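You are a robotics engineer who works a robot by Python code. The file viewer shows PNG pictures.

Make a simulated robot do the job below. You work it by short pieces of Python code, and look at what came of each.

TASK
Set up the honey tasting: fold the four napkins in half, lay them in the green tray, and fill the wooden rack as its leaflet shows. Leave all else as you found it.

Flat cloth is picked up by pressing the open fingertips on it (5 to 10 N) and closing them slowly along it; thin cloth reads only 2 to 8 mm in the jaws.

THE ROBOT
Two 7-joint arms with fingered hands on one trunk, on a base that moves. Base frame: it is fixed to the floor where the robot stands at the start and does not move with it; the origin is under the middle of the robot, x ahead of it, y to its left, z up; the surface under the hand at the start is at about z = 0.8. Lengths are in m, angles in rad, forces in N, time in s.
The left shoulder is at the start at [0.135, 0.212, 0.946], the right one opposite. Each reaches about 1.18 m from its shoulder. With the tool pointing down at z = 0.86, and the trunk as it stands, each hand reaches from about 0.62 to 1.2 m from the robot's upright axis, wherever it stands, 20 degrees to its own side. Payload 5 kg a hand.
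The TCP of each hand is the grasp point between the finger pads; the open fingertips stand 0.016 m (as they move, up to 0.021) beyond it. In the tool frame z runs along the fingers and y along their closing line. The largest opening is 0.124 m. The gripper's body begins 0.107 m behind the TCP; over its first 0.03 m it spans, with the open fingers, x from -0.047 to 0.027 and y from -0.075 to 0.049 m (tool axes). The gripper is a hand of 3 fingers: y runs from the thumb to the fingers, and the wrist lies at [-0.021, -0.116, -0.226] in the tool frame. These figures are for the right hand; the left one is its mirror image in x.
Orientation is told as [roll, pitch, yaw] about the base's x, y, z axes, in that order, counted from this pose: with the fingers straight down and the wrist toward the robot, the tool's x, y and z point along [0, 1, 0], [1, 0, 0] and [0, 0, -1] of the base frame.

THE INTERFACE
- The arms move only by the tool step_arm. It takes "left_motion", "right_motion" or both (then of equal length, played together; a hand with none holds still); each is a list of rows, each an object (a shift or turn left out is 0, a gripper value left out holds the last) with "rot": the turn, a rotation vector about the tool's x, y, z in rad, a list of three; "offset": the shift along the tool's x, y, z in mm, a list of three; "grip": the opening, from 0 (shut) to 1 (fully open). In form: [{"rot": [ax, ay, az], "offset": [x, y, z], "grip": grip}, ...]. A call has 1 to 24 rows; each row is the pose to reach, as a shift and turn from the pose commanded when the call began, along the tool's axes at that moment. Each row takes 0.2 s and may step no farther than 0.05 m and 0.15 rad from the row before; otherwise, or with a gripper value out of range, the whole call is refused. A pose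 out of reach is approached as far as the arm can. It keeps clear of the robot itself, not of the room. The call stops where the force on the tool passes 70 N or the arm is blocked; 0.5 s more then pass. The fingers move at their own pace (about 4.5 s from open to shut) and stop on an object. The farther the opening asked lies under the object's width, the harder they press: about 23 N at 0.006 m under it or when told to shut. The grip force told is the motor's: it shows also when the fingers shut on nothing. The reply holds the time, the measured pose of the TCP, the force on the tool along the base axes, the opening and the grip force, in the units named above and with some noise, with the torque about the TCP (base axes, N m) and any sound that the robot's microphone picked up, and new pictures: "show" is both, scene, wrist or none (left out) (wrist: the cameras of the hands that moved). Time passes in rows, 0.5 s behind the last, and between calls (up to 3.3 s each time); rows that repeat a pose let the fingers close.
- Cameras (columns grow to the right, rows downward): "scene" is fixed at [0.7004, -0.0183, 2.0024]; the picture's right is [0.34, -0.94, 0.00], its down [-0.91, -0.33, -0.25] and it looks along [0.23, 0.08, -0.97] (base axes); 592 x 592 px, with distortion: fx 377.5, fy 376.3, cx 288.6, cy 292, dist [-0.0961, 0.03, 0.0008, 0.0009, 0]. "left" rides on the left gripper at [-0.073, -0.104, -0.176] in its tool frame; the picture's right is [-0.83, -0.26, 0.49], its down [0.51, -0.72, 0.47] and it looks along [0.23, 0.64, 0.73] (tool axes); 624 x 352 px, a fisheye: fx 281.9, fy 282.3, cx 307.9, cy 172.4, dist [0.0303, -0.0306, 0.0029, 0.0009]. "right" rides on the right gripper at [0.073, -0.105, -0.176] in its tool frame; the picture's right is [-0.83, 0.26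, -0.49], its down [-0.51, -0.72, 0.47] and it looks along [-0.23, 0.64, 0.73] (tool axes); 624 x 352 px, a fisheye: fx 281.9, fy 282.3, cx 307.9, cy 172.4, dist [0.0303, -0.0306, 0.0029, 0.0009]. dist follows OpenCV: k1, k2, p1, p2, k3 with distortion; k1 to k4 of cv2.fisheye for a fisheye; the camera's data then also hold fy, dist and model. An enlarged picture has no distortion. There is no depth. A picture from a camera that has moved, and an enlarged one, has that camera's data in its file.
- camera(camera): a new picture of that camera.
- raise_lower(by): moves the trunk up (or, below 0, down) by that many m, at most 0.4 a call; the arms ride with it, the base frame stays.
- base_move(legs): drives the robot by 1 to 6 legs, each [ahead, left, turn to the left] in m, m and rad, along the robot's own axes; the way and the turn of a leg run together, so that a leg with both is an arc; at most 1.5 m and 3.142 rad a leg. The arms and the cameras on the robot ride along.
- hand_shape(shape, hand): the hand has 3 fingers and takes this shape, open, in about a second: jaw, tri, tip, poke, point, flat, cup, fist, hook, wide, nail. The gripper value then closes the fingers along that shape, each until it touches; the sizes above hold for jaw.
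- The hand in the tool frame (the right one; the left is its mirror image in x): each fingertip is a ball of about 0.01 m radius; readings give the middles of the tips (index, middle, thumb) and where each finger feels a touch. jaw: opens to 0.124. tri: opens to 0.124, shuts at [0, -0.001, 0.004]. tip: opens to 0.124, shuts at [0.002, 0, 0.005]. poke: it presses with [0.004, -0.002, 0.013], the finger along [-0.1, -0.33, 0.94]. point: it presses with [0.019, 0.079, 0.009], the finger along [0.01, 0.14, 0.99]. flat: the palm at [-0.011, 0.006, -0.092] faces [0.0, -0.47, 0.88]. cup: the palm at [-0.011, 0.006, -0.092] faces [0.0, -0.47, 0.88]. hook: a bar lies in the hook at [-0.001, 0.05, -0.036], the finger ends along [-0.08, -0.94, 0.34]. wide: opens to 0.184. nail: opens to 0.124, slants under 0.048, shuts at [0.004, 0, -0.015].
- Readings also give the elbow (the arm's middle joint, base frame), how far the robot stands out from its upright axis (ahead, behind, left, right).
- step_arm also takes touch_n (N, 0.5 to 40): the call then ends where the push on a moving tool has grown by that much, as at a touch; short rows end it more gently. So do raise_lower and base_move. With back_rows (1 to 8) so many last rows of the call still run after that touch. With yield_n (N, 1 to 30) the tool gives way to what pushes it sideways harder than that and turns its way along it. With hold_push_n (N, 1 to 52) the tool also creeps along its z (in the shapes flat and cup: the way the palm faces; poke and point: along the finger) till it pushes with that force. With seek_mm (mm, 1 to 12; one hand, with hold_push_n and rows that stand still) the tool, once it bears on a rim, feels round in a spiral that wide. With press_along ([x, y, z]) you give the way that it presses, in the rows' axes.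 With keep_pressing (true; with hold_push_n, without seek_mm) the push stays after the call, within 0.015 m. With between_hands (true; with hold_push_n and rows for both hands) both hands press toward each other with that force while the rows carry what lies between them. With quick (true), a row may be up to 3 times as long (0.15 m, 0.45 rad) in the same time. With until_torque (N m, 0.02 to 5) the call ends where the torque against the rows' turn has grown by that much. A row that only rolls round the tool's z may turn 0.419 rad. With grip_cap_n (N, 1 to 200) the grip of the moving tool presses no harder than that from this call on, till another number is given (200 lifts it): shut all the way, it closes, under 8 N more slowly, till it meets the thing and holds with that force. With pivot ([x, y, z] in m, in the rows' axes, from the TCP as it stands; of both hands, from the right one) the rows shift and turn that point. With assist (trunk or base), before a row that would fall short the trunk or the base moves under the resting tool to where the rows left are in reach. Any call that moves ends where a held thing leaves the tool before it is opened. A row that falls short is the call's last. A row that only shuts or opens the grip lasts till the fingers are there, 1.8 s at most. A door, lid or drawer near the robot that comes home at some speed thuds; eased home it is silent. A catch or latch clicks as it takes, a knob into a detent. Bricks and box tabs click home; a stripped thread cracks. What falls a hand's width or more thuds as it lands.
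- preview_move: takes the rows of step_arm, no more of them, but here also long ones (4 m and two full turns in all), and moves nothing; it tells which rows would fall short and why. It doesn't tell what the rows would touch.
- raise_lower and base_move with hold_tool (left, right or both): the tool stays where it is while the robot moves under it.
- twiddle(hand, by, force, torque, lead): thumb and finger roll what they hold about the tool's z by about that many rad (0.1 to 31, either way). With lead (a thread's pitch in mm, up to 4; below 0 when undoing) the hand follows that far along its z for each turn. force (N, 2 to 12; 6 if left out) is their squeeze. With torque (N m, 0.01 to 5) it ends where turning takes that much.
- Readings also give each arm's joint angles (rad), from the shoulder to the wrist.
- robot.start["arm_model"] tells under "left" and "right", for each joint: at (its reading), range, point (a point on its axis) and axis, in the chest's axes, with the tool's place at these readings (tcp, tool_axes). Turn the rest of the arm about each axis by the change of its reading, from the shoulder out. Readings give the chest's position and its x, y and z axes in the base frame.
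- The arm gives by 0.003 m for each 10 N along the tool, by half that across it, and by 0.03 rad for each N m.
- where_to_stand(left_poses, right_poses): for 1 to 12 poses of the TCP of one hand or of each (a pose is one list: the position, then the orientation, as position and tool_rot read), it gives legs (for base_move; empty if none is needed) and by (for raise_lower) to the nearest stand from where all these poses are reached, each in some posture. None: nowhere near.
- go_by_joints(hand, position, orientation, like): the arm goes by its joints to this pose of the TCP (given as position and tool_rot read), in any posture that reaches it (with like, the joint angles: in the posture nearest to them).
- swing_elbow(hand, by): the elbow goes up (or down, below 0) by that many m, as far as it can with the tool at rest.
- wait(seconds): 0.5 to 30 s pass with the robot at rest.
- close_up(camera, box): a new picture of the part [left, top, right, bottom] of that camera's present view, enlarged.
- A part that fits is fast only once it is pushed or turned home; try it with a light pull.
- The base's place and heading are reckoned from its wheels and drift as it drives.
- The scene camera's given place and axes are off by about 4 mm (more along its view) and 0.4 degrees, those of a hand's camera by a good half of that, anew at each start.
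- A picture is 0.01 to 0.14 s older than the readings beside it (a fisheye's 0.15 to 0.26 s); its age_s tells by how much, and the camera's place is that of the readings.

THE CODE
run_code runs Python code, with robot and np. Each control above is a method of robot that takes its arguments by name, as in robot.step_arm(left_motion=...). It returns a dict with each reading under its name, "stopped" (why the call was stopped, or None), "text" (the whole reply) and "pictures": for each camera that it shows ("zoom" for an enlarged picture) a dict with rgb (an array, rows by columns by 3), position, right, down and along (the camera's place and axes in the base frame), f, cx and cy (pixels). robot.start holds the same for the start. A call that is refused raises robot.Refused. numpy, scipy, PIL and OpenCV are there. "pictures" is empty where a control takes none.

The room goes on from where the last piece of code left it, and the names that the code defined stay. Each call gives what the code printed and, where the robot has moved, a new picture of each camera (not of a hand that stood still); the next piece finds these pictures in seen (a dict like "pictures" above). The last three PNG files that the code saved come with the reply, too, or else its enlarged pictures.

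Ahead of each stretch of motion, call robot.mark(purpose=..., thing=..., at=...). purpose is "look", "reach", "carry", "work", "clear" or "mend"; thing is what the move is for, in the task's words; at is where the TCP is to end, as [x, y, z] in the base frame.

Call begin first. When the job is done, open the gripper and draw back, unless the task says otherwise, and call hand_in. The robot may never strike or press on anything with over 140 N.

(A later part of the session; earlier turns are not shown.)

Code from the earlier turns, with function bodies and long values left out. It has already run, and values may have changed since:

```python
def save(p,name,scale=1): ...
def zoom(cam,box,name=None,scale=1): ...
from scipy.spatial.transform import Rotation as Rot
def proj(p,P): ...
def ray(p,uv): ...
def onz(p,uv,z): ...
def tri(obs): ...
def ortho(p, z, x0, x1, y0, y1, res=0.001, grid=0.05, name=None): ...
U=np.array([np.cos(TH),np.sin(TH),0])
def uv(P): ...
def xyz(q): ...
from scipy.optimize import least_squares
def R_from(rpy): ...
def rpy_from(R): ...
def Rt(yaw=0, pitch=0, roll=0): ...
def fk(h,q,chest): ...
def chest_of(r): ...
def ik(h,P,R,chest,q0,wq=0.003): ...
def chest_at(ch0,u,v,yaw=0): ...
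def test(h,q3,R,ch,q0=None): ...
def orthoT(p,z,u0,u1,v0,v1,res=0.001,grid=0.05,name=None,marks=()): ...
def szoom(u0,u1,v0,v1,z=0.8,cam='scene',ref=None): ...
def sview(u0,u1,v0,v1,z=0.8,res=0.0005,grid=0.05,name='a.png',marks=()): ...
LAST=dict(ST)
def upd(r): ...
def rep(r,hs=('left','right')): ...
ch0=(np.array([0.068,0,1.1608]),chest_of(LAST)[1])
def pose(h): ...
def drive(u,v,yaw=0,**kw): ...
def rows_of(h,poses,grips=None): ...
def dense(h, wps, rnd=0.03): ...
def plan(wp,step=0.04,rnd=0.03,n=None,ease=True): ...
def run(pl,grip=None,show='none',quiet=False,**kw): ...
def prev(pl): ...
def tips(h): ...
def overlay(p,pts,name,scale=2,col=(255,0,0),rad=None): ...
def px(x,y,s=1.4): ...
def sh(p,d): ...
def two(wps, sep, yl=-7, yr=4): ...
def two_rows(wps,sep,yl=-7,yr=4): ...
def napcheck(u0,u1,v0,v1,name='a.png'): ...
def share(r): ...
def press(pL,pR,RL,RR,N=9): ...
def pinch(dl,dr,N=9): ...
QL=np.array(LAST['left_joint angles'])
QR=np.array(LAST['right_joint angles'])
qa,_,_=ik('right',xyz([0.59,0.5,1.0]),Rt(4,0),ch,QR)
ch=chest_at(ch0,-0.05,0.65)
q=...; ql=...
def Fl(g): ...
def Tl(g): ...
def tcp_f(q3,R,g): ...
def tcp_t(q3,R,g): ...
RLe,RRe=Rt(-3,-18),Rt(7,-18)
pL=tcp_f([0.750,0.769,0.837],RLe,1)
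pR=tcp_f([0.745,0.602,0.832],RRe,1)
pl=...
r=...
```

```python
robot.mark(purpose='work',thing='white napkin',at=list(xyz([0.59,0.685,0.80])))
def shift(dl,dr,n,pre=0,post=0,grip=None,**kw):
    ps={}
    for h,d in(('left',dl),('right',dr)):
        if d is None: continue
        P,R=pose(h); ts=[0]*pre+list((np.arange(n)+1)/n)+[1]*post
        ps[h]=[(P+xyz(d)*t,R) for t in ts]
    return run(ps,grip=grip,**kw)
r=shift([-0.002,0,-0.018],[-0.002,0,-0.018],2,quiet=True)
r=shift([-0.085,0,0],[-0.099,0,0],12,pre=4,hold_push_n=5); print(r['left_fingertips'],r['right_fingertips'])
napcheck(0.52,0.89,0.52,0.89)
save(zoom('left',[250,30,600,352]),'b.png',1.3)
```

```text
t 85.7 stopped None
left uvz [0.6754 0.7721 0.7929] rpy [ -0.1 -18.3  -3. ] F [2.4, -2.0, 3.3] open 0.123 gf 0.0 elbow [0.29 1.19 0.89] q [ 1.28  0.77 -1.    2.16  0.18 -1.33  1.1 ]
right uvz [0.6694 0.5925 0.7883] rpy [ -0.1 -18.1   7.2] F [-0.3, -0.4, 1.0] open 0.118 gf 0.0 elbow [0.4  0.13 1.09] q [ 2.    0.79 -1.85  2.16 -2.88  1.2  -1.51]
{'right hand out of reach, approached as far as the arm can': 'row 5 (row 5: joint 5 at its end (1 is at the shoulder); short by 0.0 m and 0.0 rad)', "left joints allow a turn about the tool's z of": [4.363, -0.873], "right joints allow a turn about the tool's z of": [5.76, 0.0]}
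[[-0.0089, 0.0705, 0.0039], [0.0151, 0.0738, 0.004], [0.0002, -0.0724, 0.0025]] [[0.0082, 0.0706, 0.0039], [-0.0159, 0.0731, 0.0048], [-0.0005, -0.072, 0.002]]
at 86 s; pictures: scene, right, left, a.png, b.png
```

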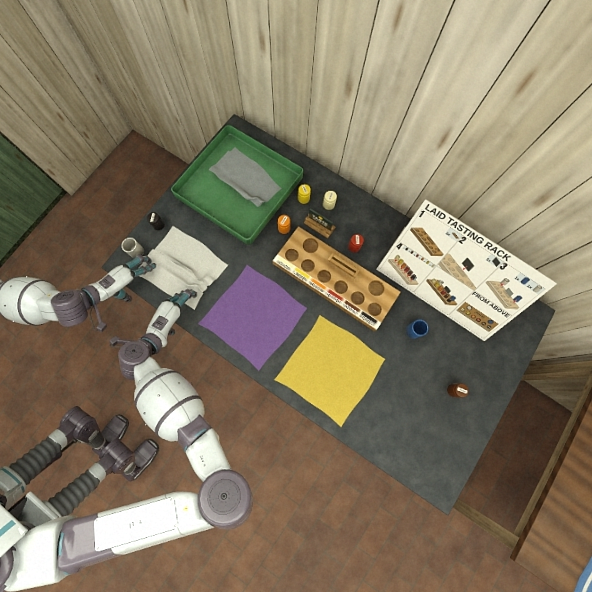

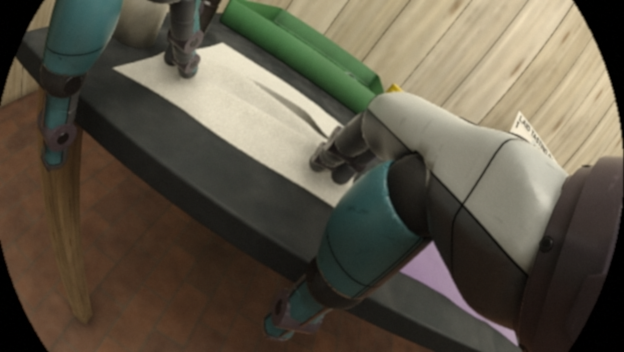

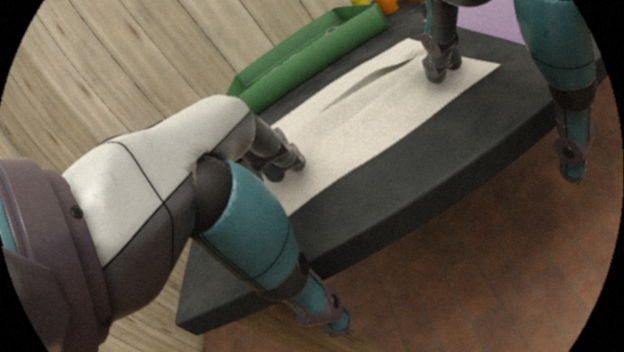

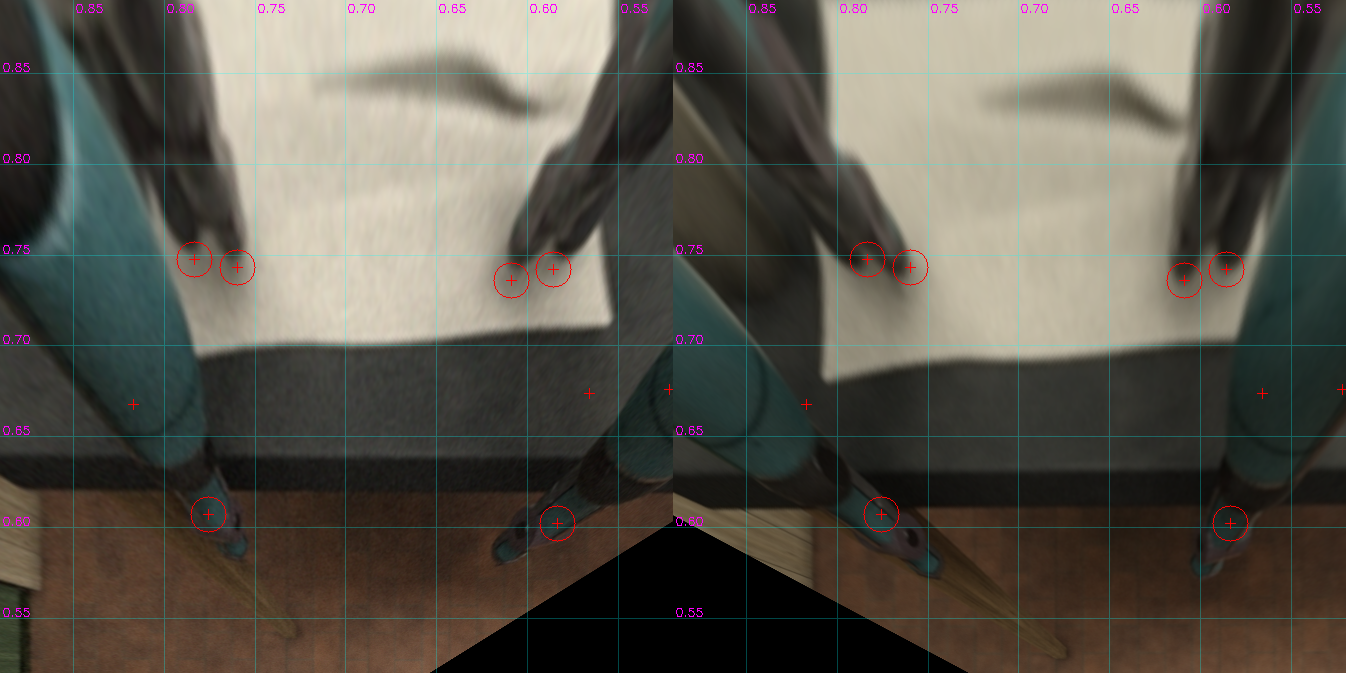

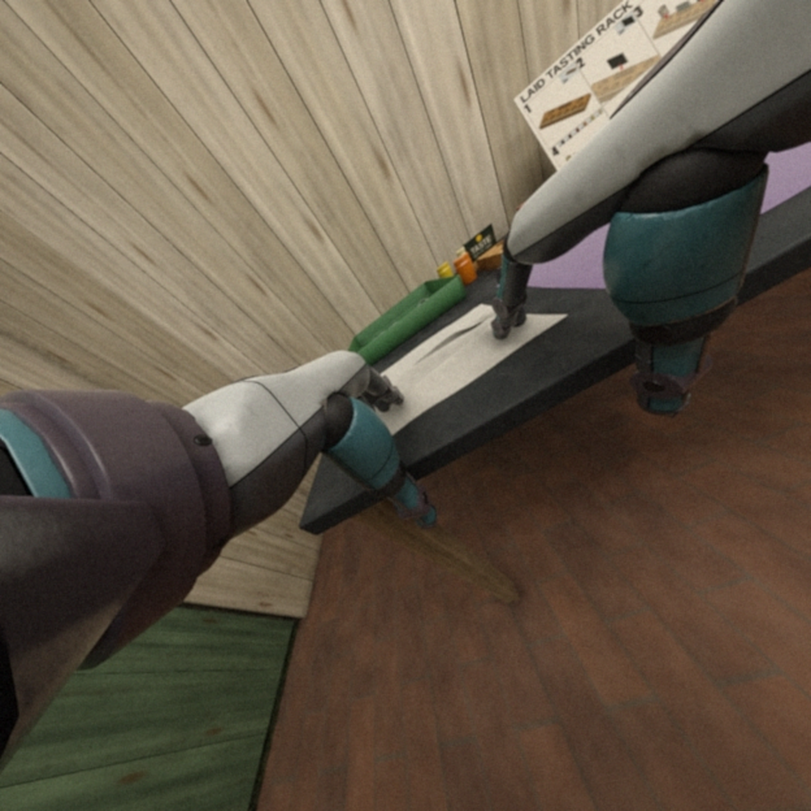

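```python
r=upd(robot.swing_elbow(hand='right',by=0.17)); rep(r)
def shiftp(dl,dr,n,pre=0,post=0):
    ps={}
    for h,d in(('left',dl),('right',dr)):
        if d is None: continue
        P,R=pose(h); ts=[0]*pre+list((np.arange(n)+1)/n)+[1]*post
        ps[h]=[(P+xyz(d)*t,R) for t in ts]
    return ps
r=prev(shiftp([-0.085,0,0],[-0.099,0,0],12,pre=3))
```

```text
t 86.9 stopped None
left uvz [0.6756 0.7718 0.7934] rpy [ -0.1 -18.5  -3. ] F [2.1, -2.8, 3.6] open 0.1241 gf 0.1 elbow [0.29 1.19 0.89] q [ 1.28  0.77 -1.    2.17  0.18 -1.33  1.1 ]
right uvz [0.6696 0.5932 0.7884] rpy [ -0.2 -18.2   7.1] F [-0.4, -0.8, 1.1] open 0.1169 gf 0.1 elbow [0.43 0.18 1.2 ] q [ 2.32  0.67 -2.23  2.16 -2.87  1.13 -1.21]
{'right hand out of reach, approached as far as the arm can': 'row 1'}
right hand would fall short: row 4, 5, 6, 7, 8, 9, 10, 11, 12, 13, 14, 15 (row 4: joint 5 at its end (1 is at the shoulder); short by 0.004 m and 0.0 rad; another posture of the arm reaches the last pose; with assist the robot looks for a place from which the rows are in reach)
left fingertips at the last pose, as now bent (base frame): [[0.835, 0.561, 0.81], [0.844, 0.582, 0.809], [0.708, 0.611, 0.768]]
right fingertips at the last pose, as now bent (base frame): [[0.776, 0.421, 0.806], [0.774, 0.398, 0.806], [0.639, 0.432, 0.764]]
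at 88 s; pictures: scene
```

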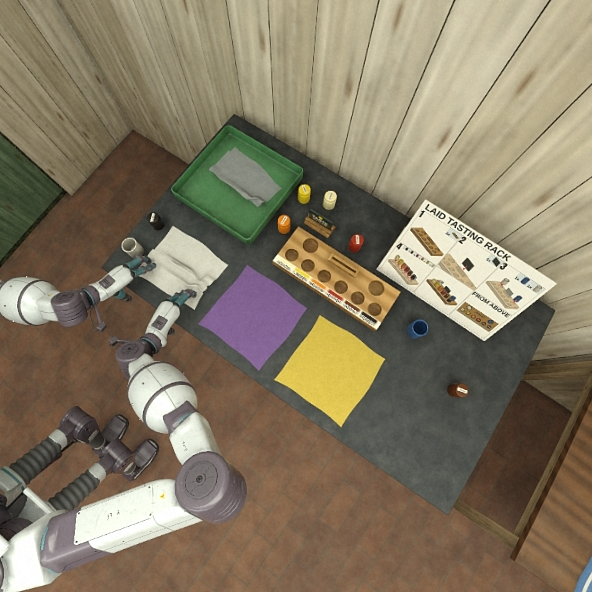

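```python
ch=chest_of(LAST); QR=np.array(LAST['right_joint angles'])
def ik_free(h,P,R,chest,q0):
    def f(q):
        p,r,_=fk(h,q,chest); return np.r_[p-P,0.3*Rot.from_matrix(r@R.T).as_rotvec(),0.01*(q[2]-q0[2])]
    return least_squares(f,q0).x
for yaw,roll in((7,0),(0,0),(15,0),(7,5),(7,-5)):
  for tu,tz in((0.67,0.79),(0.57,0.79),(0.63,0.825)):
    print(yaw,roll,tu,[ (pi,round(ik_free('right',xyz([tu,0.593,tz]),Rt(yaw,pi,roll),ch,QR)[4],2)) for pi in(-8,-12,-16,-20)])
```

```text
7 0 0.67 [(-8, np.float64(-2.59)), (-12, np.float64(-2.7)), (-16, np.float64(-2.81)), (-20, np.float64(-2.92))]
7 0 0.57 [(-8, np.float64(-2.68)), (-12, np.float64(-2.79)), (-16, np.float64(-2.89)), (-20, np.float64(-3.0))]
7 0 0.63 [(-8, np.float64(-2.55)), (-12, np.float64(-2.66)), (-16, np.float64(-2.77)), (-20, np.float64(-2.88))]
0 0 0.67 [(-8, np.float64(-2.55)), (-12, np.float64(-2.65)), (-16, np.float64(-2.75)), (-20, np.float64(-2.85))]
0 0 0.57 [(-8, np.float64(-2.63)), (-12, np.float64(-2.73)), (-16, np.float64(-2.83)), (-20, np.float64(-2.92))]
0 0 0.63 [(-8, np.float64(-2.51)), (-12, np.float64(-2.61)), (-16, np.float64(-2.71)), (-20, np.float64(-2.81))]
15 0 0.67 [(-8, np.float64(-2.61)), (-12, np.float64(-2.73)), (-16, np.float64(-2.86)), (-20, np.float64(-2.97))]
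15 0 0.57 [(-8, np.float64(-2.71)), (-12, np.float64(-2.83)), (-16, np.float64(-2.95)), (-20, np.float64(-3.06))]
15 0 0.63 [(-8, np.float64(-2.57)), (-12, np.float64(-2.7)), (-16, np.float64(-2.82)), (-20, np.float64(-2.93))]
7 5 0.67 [(-8, np.float64(-2.62)), (-12, np.float64(-2.74)), (-16, np.float64(-2.85)), (-20, np.float64(-2.97))]
7 5 0.57 [(-8, np.float64(-2.72)), (-12, np.float64(-2.83)), (-16, np.float64(-2.94)), (-20, np.float64(-3.05))]
7 5 0.63 [(-8, np.float64(-2.58)), (-12, np.float64(-2.7)), (-16, np.float64(-2.81)), (-20, np.float64(-2.93))]
7 -5 0.67 [(-8, np.float64(-2.56)), (-12, np.float64(-2.66)), (-16, np.float64(-2.77)), (-20, np.float64(-2.87))]
7 -5 0.57 [(-8, np.float64(-2.64)), (-12, np.float64(-2.74)), (-16, np.float64(-2.84)), (-20, np.float64(-2.94))]
7 -5 0.63 [(-8, np.float64(-2.52)), (-12, np.float64(-2.62)), (-16, np.float64(-2.73)), (-20, np.float64(-2.83))]
at 88 s; pictures: none, as the robot has not moved
```

```python
def fpos(h):
    t=tips(h); return uv((t[0]+t[1])/2)
def tpos(h): return uv(tips(h)[2])
fl,fr=fpos('left'),fpos('right'); print(fl,fr)
def loc_f(h): t=np.array(LAST[h+'_fingertips']); return (t[0]+t[1])/2
ps={'left':[],'right':[]}
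ts=[0,0,0]+list((np.arange(12)+1)/12)
for i,t in enumerate(ts):
    k=min((i+1)/5,1)
    Rl=Rt(-3,-18.3); Rr=Rt(7-4*k,-18.2+7.5*k)
    ps['left'].append((xyz(fl+[-0.085*t,0,0])-Rl@loc_f('left'),Rl))
    ps['right'].append((xyz(fr+[-0.100*t,-0.002*t,0])-Rr@loc_f('right'),Rr))
r=prev(ps)
if 'every row is in reach' in r['text']:
    r=run(ps,hold_push_n=5); print(fpos('left'),fpos('right'))
    napcheck(0.52,0.89,0.52,0.89)
    save(zoom('left',[250,30,600,352]),'b.png',1.3)
```

```text
[0.7456 0.7718 0.8128] [0.7392 0.598  0.8062]
every row is in reach
left fingertips at the last pose, as now bent (base frame): [[0.835, 0.56, 0.81], [0.844, 0.582, 0.809], [0.708, 0.611, 0.768]]
right fingertips at the last pose, as now bent (base frame): [[0.775, 0.419, 0.806], [0.771, 0.396, 0.806], [0.636, 0.441, 0.783]]
t 93.5 stopped None
left uvz [0.5964 0.7725 0.7906] rpy [  0.4 -19.9  -3.1] F [9.3, -3.8, 14.3] open 0.1186 gf 0.0 elbow [0.25 1.21 0.87] q [ 1.17  0.82 -1.    2.35  0.06 -1.42  1.15]
right uvz [0.5729 0.5967 0.7954] rpy [  0.  -12.1   2.9] F [5.8, -1.7, 11.4] open 0.1163 gf 0.1 elbow [0.43 0.18 1.2 ] q [ 2.32  0.68 -2.2   2.35 -2.74  1.33 -1.16]
{'left_touch': [[-0.008, 0.0682, 0.0114], None, None], 'right_touch': [None, [-0.0156, 0.0757, 0.0149], None], "left joints allow a turn about the tool's z of": [4.887, -0.698], "right joints allow a turn about the tool's z of": [5.061, -1.222]}
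[0.666  0.7726 0.8111] [0.6437 0.597  0.8064]
at 96 s; pictures: scene, right, left, a.png, b.png
```

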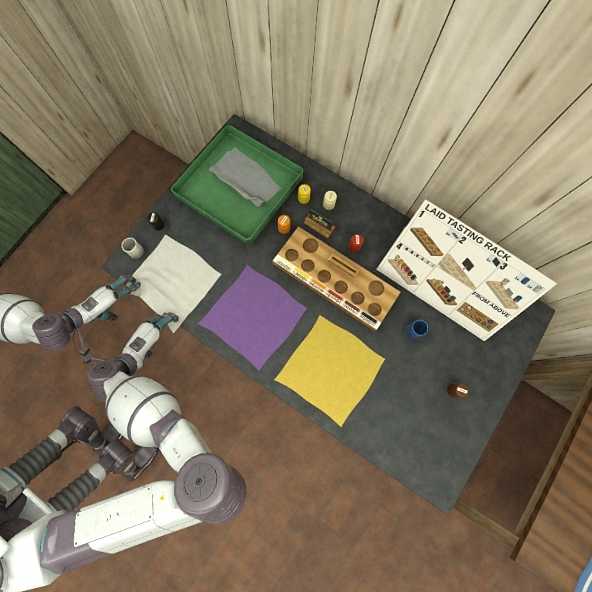

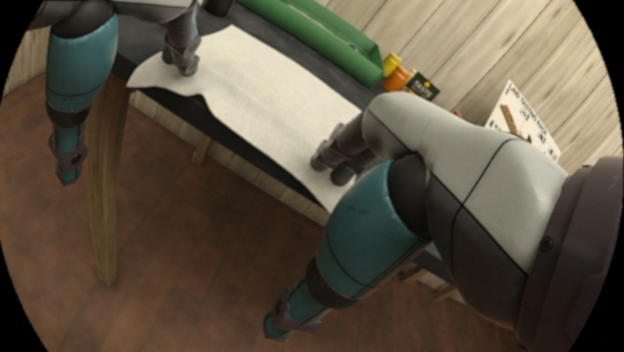

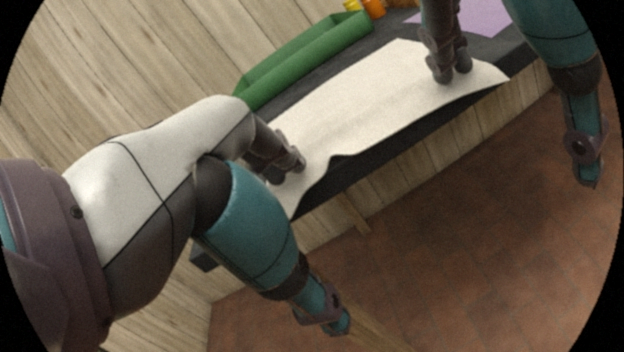

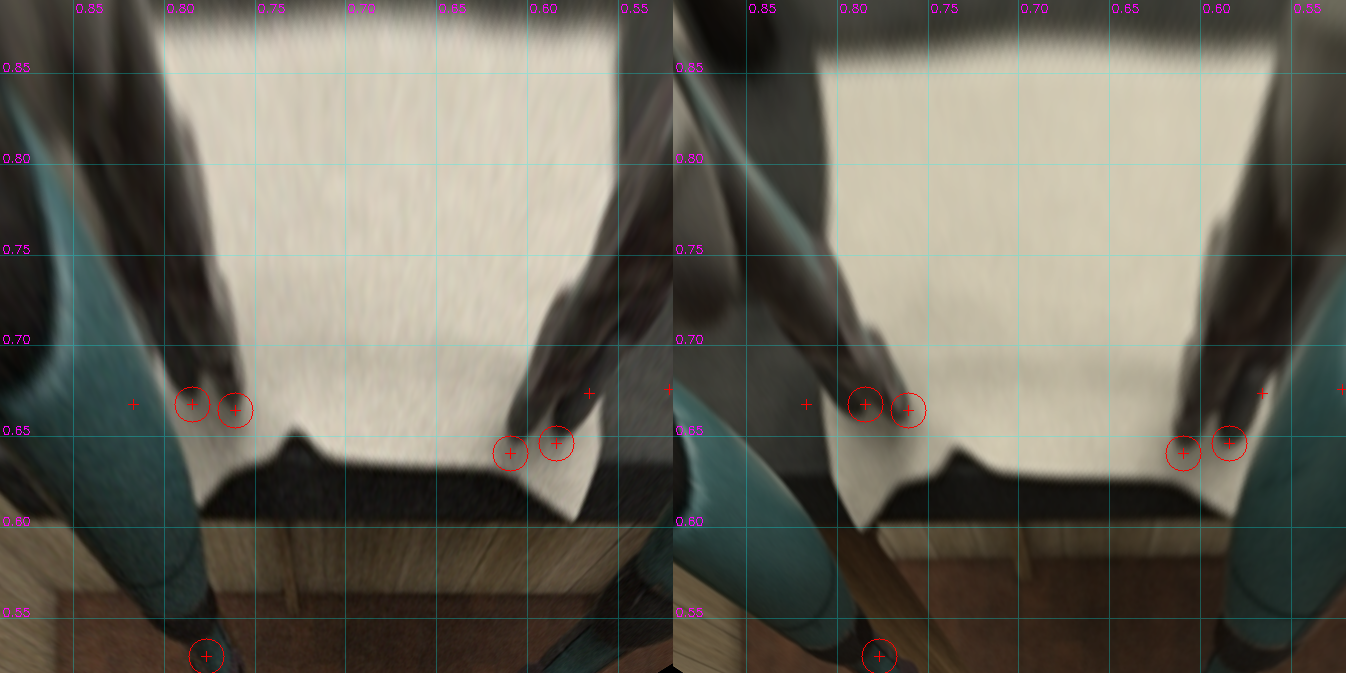

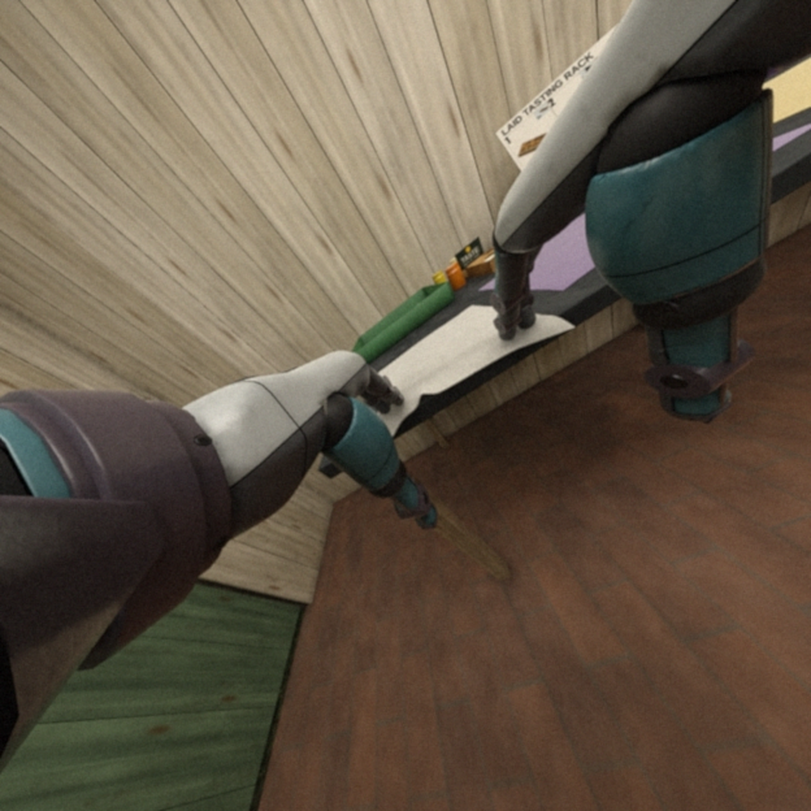

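```python
zr=zoom('right',[105,30,245,170],'a.png',1.4); zl=zoom('left',[400,20,540,160],'b.png',1.4); zs=zoom('scene',[105,225,230,350],'c.png',1.5)
```

```text
at 100 s; pictures: a.png, b.png, c.png
```

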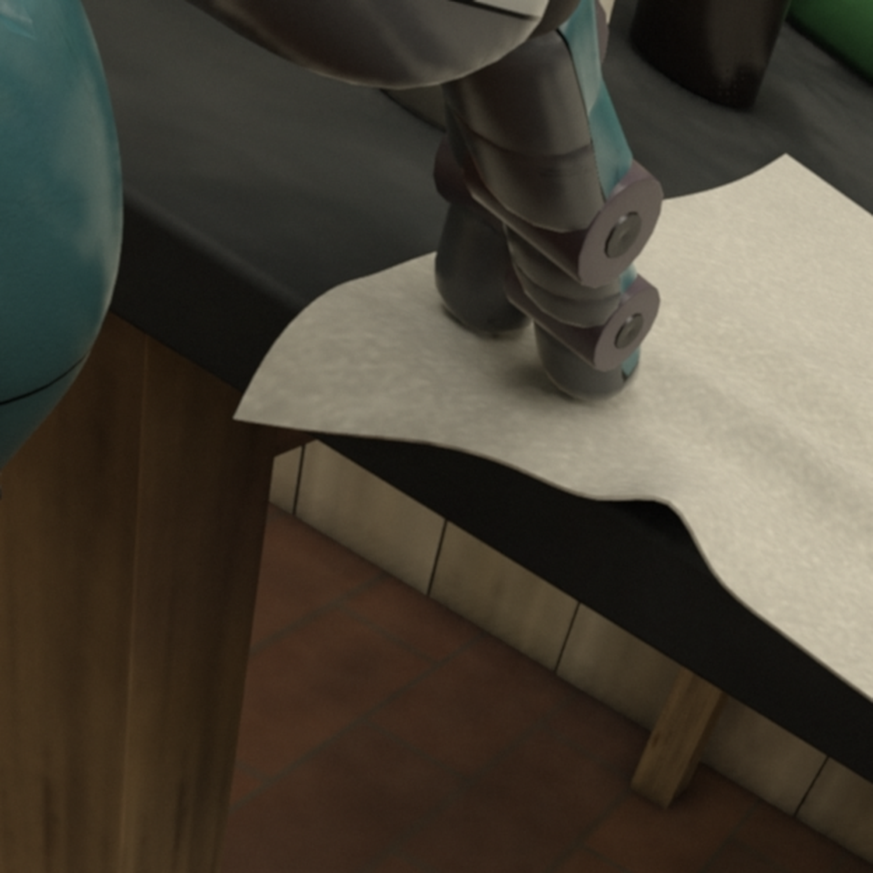

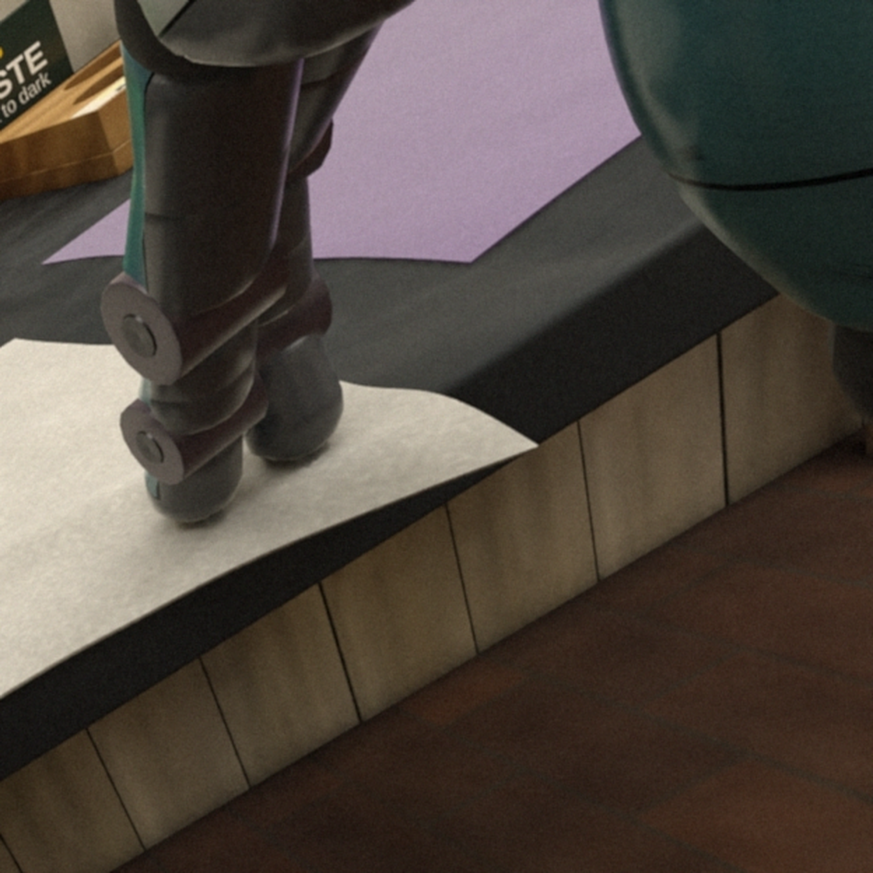

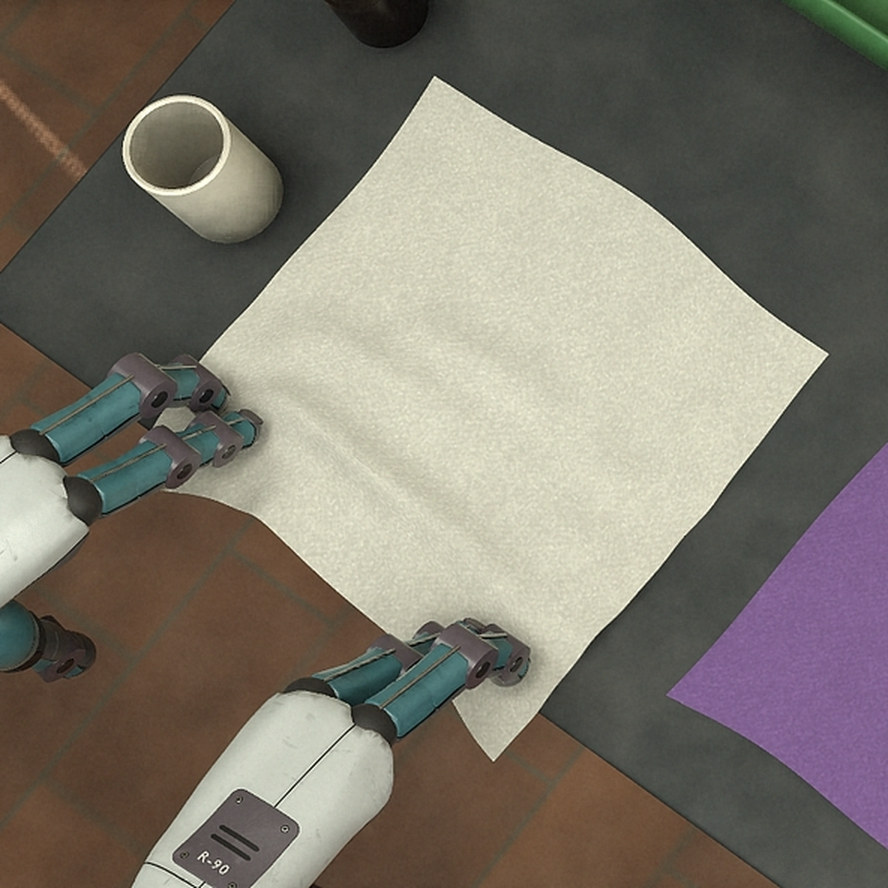

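```python
X,res=tri([(zl,px(538,446)),(sh(zs,[0.002,-0.007,0.0]),px(495,760,1.5))]); print('right corner (left frame)',uv(X),res)
print('edge left cam',uv(onz(zl,[px(450,392),px(700,232)],0.800)),'right cam',uv(onz(zr,[px(130,205),px(300,305)],0.795)))
print('scene hem',uv(onz(zs,[px(a,b,1.5) for a,b in[(163,490),(220,500),(255,512),(378,624),(452,697),(495,760)]],0.795)))
print('scene edge',uv(onz(zs,[px(a,b,1.5) for a,b in[(0,325),(85,387),(540,713),(780,887)]],0.8)))
for zz in(0.78,0.785,0.79,0.795): print(zz,uv(onz(zr,[px(234,419),px(440,445),px(590,497)],zz)).round(3).tolist())
print(tpos('left'),tpos('right'))
```

```text
right corner (left frame) [0.6093 0.5636 0.796 ] [np.float64(0.0014452931893664746), np.float64(0.0014452931893666286)]
edge left cam [[0.639  0.5569 0.8   ]
 [0.6381 0.5053 0.8   ]] right cam [[0.6311 0.8352 0.795 ]
 [0.6338 0.805  0.795 ]]
scene hem [[0.6159 0.7838 0.795 ]
 [0.6278 0.7581 0.795 ]
 [0.633  0.7404 0.795 ]
 [0.6247 0.6567 0.795 ]
 [0.6177 0.6054 0.795 ]
 [0.6062 0.5698 0.795 ]]
scene edge [[0.6334 0.9013 0.8   ]
 [0.6335 0.8463 0.8   ]
 [0.6358 0.5649 0.8   ]
 [0.6362 0.4229 0.8   ]]
0.78 [[0.613, 0.8, 0.78], [0.64, 0.778, 0.78], [0.653, 0.752, 0.78]]
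0.785 [[0.608, 0.795, 0.785], [0.633, 0.774, 0.785], [0.646, 0.749, 0.785]]
0.79 [[0.602, 0.791, 0.79], [0.627, 0.771, 0.79], [0.639, 0.747, 0.79]]
0.795 [[0.597, 0.787, 0.795], [0.621, 0.768, 0.795], [0.633, 0.744, 0.795]]
[0.5293 0.7765 0.7636] [0.5031 0.5926 0.7784]
at 100 s; pictures: none, as the robot has not moved
```

```python
ps={}
for h,d in(('left',-0.012),('right',-0.005)):
    P,R=pose(h); ps[h]=[(P+xyz(o),R) for o in([d/2,0,0.001],[d,0,0.002],[d,0,0.002],[d+0.003,0,0.012],[d+0.01,0,0.014])]
r=run(ps); print(fpos('left'),fpos('right'),tpos('left'),tpos('right'))
zr=zoom('right',[105,30,245,170],'a.png',1.4); zl=zoom('left',[400,20,540,160],'b.png',1.4); zs=zoom('scene',[105,225,230,350],'c.png',1.5)
```

```text
t 103.6 stopped None
left uvz [0.5918 0.772  0.7999] rpy [  0.  -18.4  -3. ] F [-2.8, -0.2, 4.1] open 0.1215 gf 0.0 elbow [0.25 1.2  0.87] q [ 1.18  0.82 -0.98  2.36  0.11 -1.45  1.14]
right uvz [0.5744 0.5958 0.8037] rpy [  0.2 -10.3   2.9] F [-0.4, -0.4, -0.1] open 0.1166 gf 0.1 elbow [0.43 0.17 1.21] q [ 2.34  0.69 -2.18  2.35 -2.68  1.3  -1.19]
{'left_touch': [[-0.0077, 0.0537, 0.0165], None, None], "left joints allow a turn about the tool's z of": [4.887, -0.698], "right joints allow a turn about the tool's z of": [5.061, -1.222]}
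[0.6551 0.772  0.8141] [0.6456 0.5959 0.8121] [0.524  0.7757 0.7747] [0.5041 0.5918 0.7888]
at 106 s; pictures: scene, right, left, a.png, b.png, c.png
```

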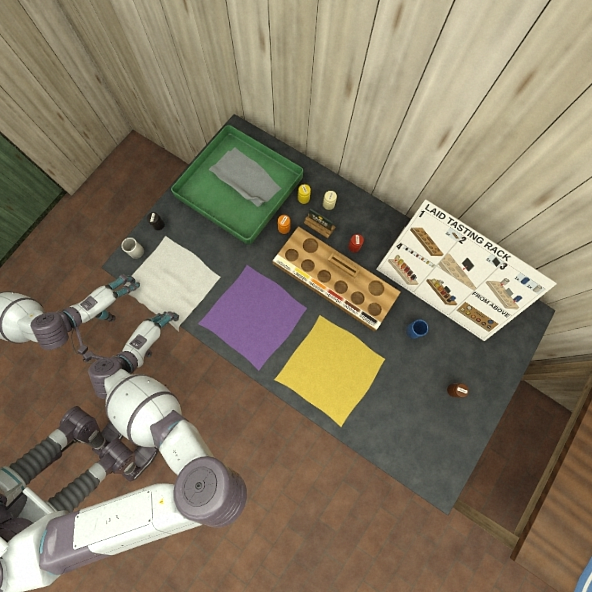

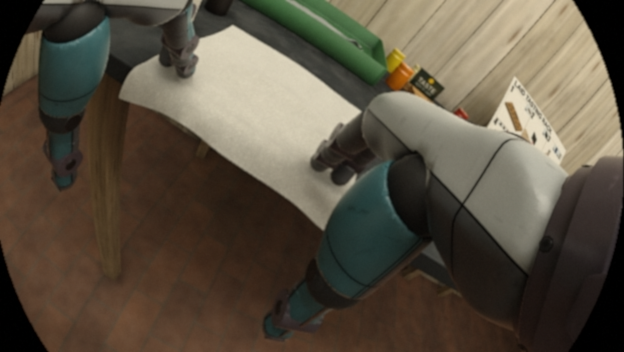

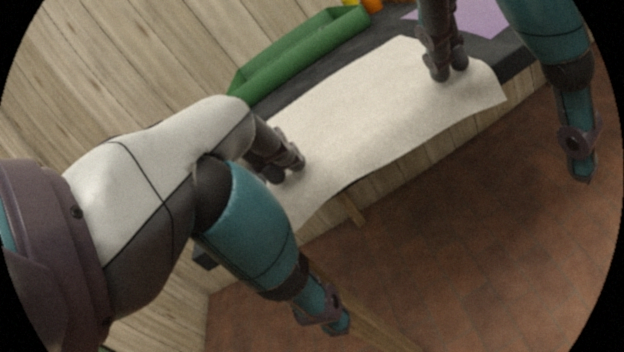

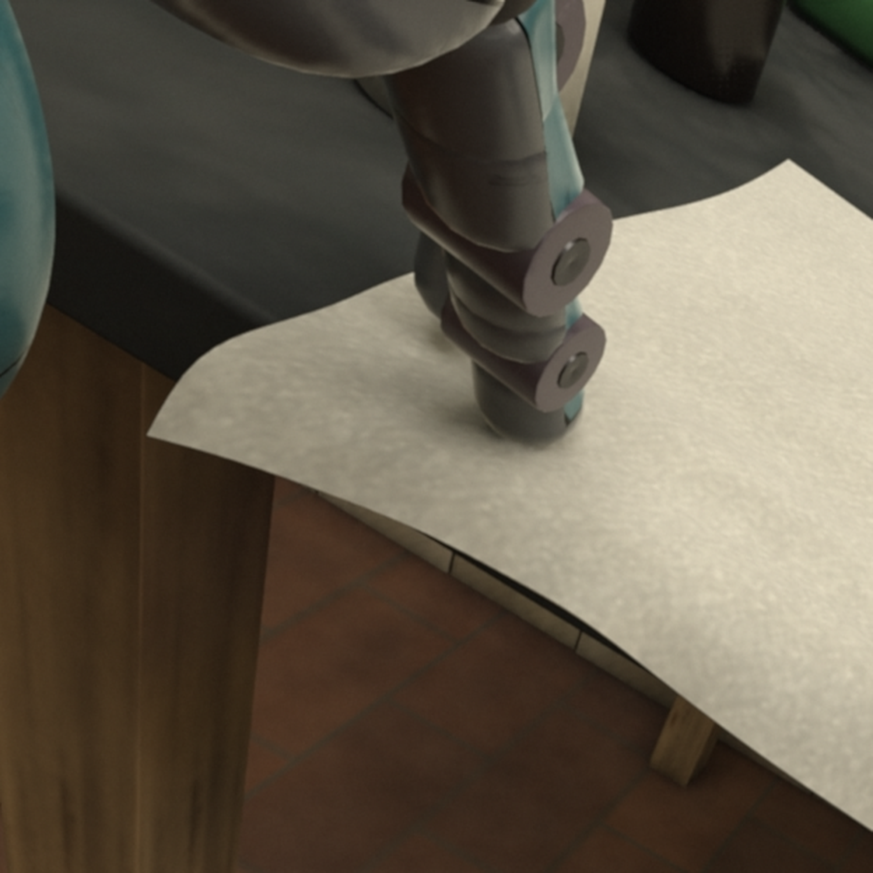

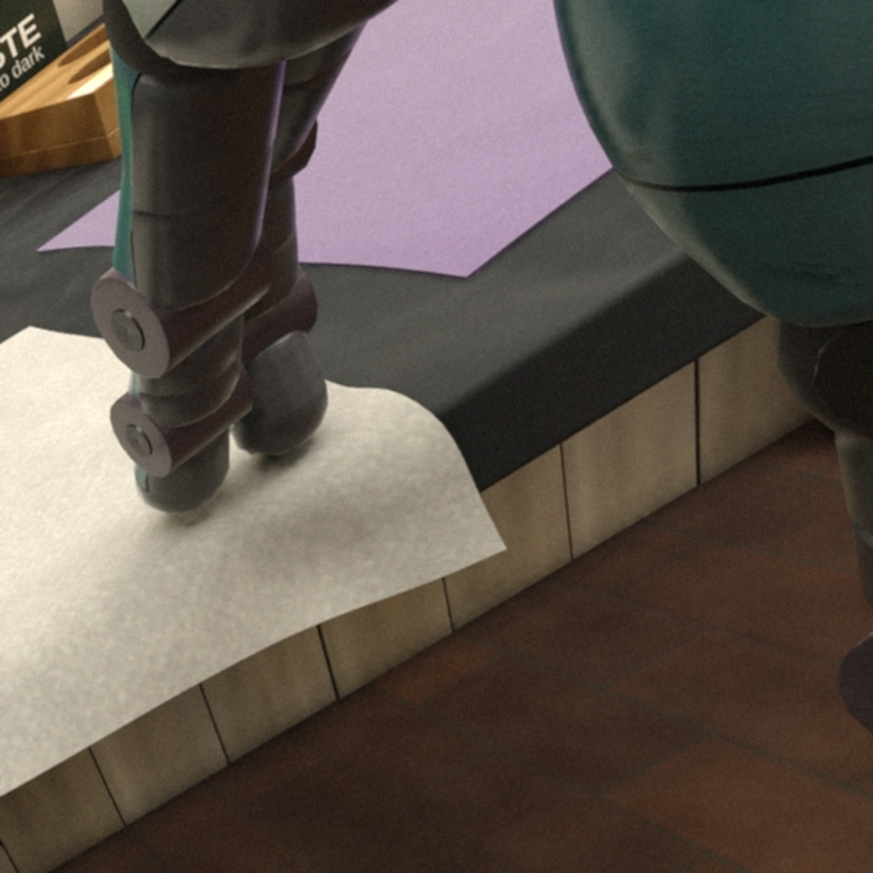

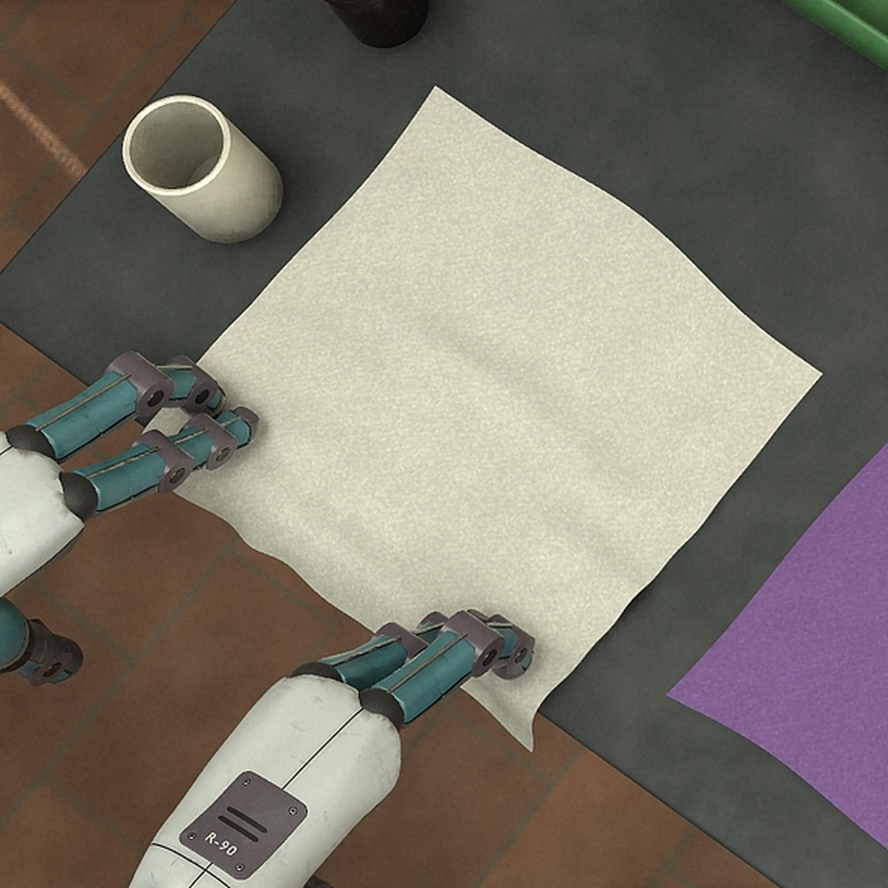

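```python
print(LAST['left_fingertips'],LAST['right_fingertips'])
X,res=tri([(zl,px(506,548)),(sh(zs,[0.003,-0.007,0.0]),px(532,751,1.5))]); print('right corner (left frame)',uv(X),res)
sp=[(178,493),(225,520),(250,548),(285,562),(320,595),(375,630),(463,686),(532,751)]
for zz in(0.775,0.79): print('scene hem',zz,uv(onz(zs,[px(a,b,1.5) for a,b in sp],zz)).round(3).tolist())
def onu(p,w,u):
    d=ray(p,w); t=(u-p['position']@U)/(d@U); return uv(p['position']+d*t[:,None])
for uu in(0.61,0.62): print('right cam',uu,onu(zr,[px(148,435),px(275,475),px(400,522),px(560,605),px(700,710)],uu).round(3).tolist())
for uu in(0.62,0.63): print('left cam',uu,onu(zl,[px(506,548),px(400,590),px(300,630),px(150,715),px(0,795)],uu).round(3).tolist())
zl2=zoom('left',[250,130,420,300],'a.png',1.4)
```

```text
[[-0.0083, 0.0571, 0.0073], [0.0148, 0.0718, 0.0057], [0.0002, -0.0724, 0.0025]] [[0.0084, 0.0716, 0.0038], [-0.0154, 0.0712, 0.0051], [-0.0005, -0.072, 0.002]]
right corner (left frame) [0.6222 0.5599 0.7715] [np.float64(0.0013784899985262572), np.float64(0.0013784899985260246)]
scene hem 0.775 [[0.618, 0.787, 0.775], [0.621, 0.759, 0.775], [0.617, 0.74, 0.775], [0.621, 0.722, 0.775], [0.619, 0.697, 0.775], [0.621, 0.664, 0.775], [0.624, 0.612, 0.775], [0.618, 0.565, 0.775]]
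scene hem 0.79 [[0.619, 0.779, 0.79], [0.621, 0.752, 0.79], [0.618, 0.733, 0.79], [0.622, 0.715, 0.79], [0.619, 0.691, 0.79], [0.621, 0.658, 0.79], [0.625, 0.606, 0.79], [0.619, 0.56, 0.79]]
right cam 0.61 [[0.61, 0.811, 0.777], [0.61, 0.787, 0.785], [0.61, 0.764, 0.792], [0.61, 0.733, 0.795], [0.61, 0.702, 0.791]]
right cam 0.62 [[0.62, 0.819, 0.766], [0.62, 0.794, 0.775], [0.62, 0.77, 0.782], [0.62, 0.737, 0.786], [0.62, 0.704, 0.782]]
left cam 0.62 [[0.62, 0.563, 0.775], [0.62, 0.586, 0.78], [0.62, 0.608, 0.785], [0.62, 0.643, 0.787], [0.62, 0.68, 0.79]]
left cam 0.63 [[0.63, 0.556, 0.766], [0.63, 0.58, 0.772], [0.63, 0.603, 0.777], [0.63, 0.64, 0.779], [0.63, 0.679, 0.782]]
at 108 s; pictures: a.png
```

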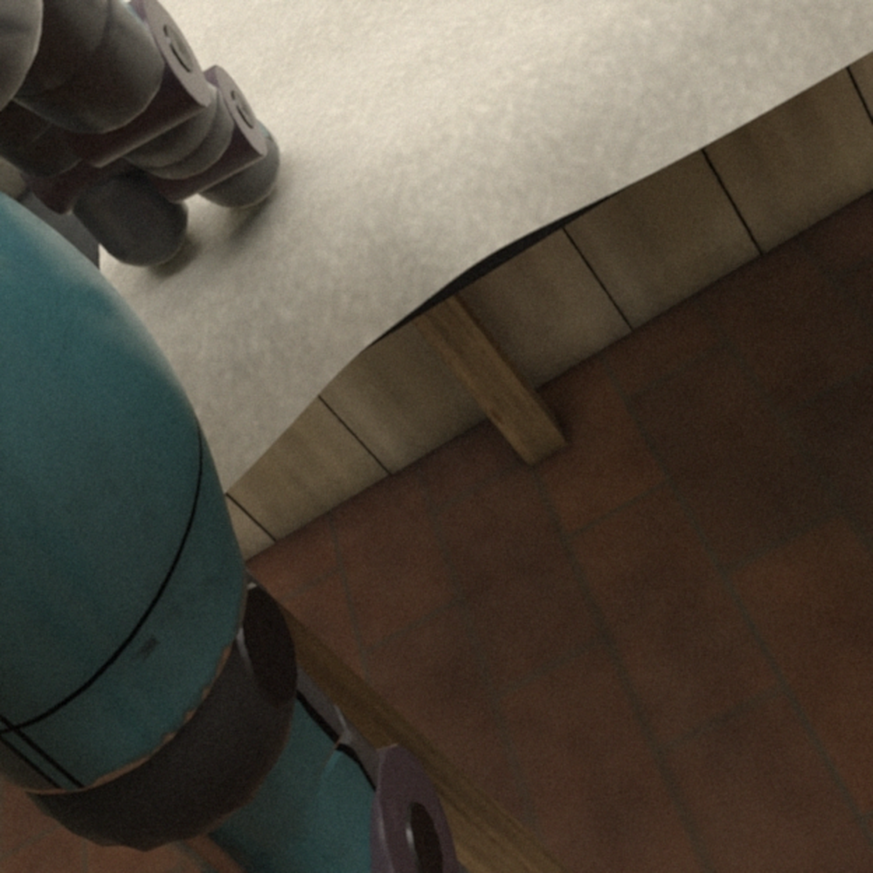

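```python
ch=chest_of(LAST); QR=np.array(LAST['right_joint angles']); QL=np.array(LAST['left_joint angles'])
qf0=np.array([1.3,0.9,-1.2,2.3,-1.0,-1.2,1.5])
for a,Ra,b,Rb in(([0.55,0.45,0.88],Rt(40,-15),[0.55,0.45,0.86],Rt(35,-65)),([0.55,0.40,0.88],Rt(20,-15),[0.55,0.40,0.86],Rt(10,-60)),([0.55,0.30,0.88],Rt(10,-15),[0.55,0.35,0.86],Rt(5,-60)),([0.55,0.42,0.88],Rt(30,-20),[0.55,0.52,0.85],Rt(30,-60))):
    qa,e1,e2=ik('right',xyz(a),Ra,ch,QR); qb,e3,e4=ik('right',xyz(b),Rb,ch,qf0)
    print(np.round(qa,2),np.round(qb,2),np.round([e1,e2,e3,e4],3))
    for t in np.linspace(0,1,7): print(np.round(uv(fk('right',qa+(qb-qa)*t,ch)[0]),2),end=' ')
    print()
q=test('right',[0.60,0.59,0.79],Rt(3,-60),ch,qf0); q=test('left',[0.60,0.78,0.79],Rt(-3,-60),ch,QL)
print('table underside',onu(zl,[px(560,445),px(760,320)],0.639),onu(zr,[px(50,305),px(140,362)],0.632))
```

```text
[ 2.84  1.29 -2.57  2.35 -2.3   0.4  -2.36] [ 1.23  1.41 -1.4   2.25 -1.65 -0.76  2.66] [0.    0.001 0.    0.   ]
[0.55 0.45 0.88] [0.52 0.53 0.9 ] [0.54 0.55 0.94] [0.57 0.53 0.94] [0.58 0.49 0.91] [0.57 0.47 0.87] [0.55 0.45 0.86] 
[ 2.53  1.44 -2.21  2.43 -2.52  0.74 -2.07] [ 1.11  1.41 -1.33  2.41 -1.11 -1.06  2.09] [0. 0. 0. 0.]
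[0.55 0.4  0.88] [0.5  0.51 0.89] [0.49 0.55 0.94] [0.52 0.54 0.97] [0.55 0.49 0.95] [0.56 0.45 0.9 ] [0.55 0.4  0.86] 
[ 2.39  1.63 -2.04  2.38 -2.45  0.75 -2.19] [ 1.11  1.47 -1.34  2.39 -1.1  -1.11  2.14] [0. 0. 0. 0.]
[0.55 0.3  0.88] [0.52 0.41 0.89] [0.52 0.46 0.94] [0.55 0.45 0.97] [0.56 0.42 0.95] [0.56 0.39 0.9 ] [0.55 0.35 0.86] 
[ 2.54  1.46 -2.26  2.41 -2.55  0.53 -2.19] [ 1.17  1.27 -1.33  2.35 -1.23 -0.74  2.15] [0. 0. 0. 0.]
[0.55 0.42 0.88] [0.51 0.51 0.9 ] [0.5  0.56 0.94] [0.53 0.56 0.95] [0.55 0.54 0.93] [0.56 0.53 0.88] [0.55 0.52 0.85] 
right [0.6  0.59 0.79] err 0.000 0.000 q [ 1.08  0.8  -1.32  2.22 -1.03 -1.29  1.63] margin 0.30 elbow [0.22 0.13 0.84]
left [0.6  0.78 0.79] err 0.000 0.000 q [ 1.    0.88 -1.22  2.23 -1.04 -1.2   1.68] margin 0.28 elbow [0.18 1.22 0.85]
table underside [[0.639  0.5339 0.7758]
 [0.639  0.4901 0.776 ]] [[0.632  0.8493 0.7703]
 [0.632  0.8314 0.7701]]
at 108 s; pictures: none, as the robot has not moved
```

```python
robot.mark(purpose='mend',thing='white napkin',at=list(xyz([0.56,0.685,0.80])))
Pl,Rl=pose('left'); Pr,Rr=pose('right')
pl=plan({'left':[(uv(Pl)+[0,0,0.035],Rl),([0.555,0.778,0.84],Rt(-3,-35)),([0.55,0.78,0.80],Rt(-3,-62))],
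         'right':[(uv(Pr)+[0,0,0.04],Rr),([0.55,0.42,0.88],Rt(20,-12))]},n=14,rnd=0.015)
r=prev(pl)
if 'every row is in reach' in r['text']:
    r=run(pl,grip=0.42)
    qb,_,_=ik('right',xyz([0.55,0.46,0.84]),Rt(12,-62),chest_of(LAST),qf0)
    try:
        r=upd(robot.go_by_joints(hand='right',position=list(xyz([0.55,0.46,0.84])),orientation=[float(a) for a in rpy_from(Rt(12,-62))],like=[float(a) for a in qb])); rep(r)
    except robot.Refused as e: print('refused',e)
```

```text
every row is in reach
left fingertips at the last pose, as now bent (base frame): [[0.769, 0.587, 0.857], [0.777, 0.61, 0.858], [0.705, 0.618, 0.733]]
right fingertips at the last pose, as now bent (base frame): [[0.712, 0.275, 0.891], [0.714, 0.251, 0.89], [0.572, 0.255, 0.863]]
t 112.6 stopped None
left uvz [0.5497 0.7793 0.7974] rpy [  0.4 -61.4  -3.4] F [1.8, -2.1, -1.2] open 0.0522 gf 0.1 elbow [0.14 1.23 0.84] q [ 0.84  0.89 -1.15  2.32 -1.15 -1.2   1.64]
right uvz [0.551  0.4209 0.8801] rpy [  0.  -12.1  19.9] F [-0.1, 0.3, 0.3] open 0.0528 gf 0.0 elbow [ 0.16 -0.01  1.17] q [ 2.42  1.38 -2.08  2.44 -2.46  0.81 -2.06]
{"left joints allow a turn about the tool's z of": [4.712, -3.316], "right joints allow a turn about the tool's z of": [5.585, -0.524]}
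t 118.6 stopped None
left uvz [0.5498 0.7795 0.7969] rpy [  0.4 -61.3  -3.5] F [1.4, -2.3, -1.6] open 0.0522 gf 0.1 elbow [0.14 1.23 0.84] q [ 0.84  0.89 -1.15  2.32 -1.15 -1.2   1.64]
right uvz [0.5506 0.4601 0.8399] rpy [ -0.1 -62.2  12.3] F [-0.6, -1.6, -1.8] open 0.0528 gf 0.0 elbow [0.13 0.01 0.99] q [ 1.02  1.25 -1.27  2.38 -1.17 -1.06  1.99]
at 119 s; pictures: scene, right, left
```

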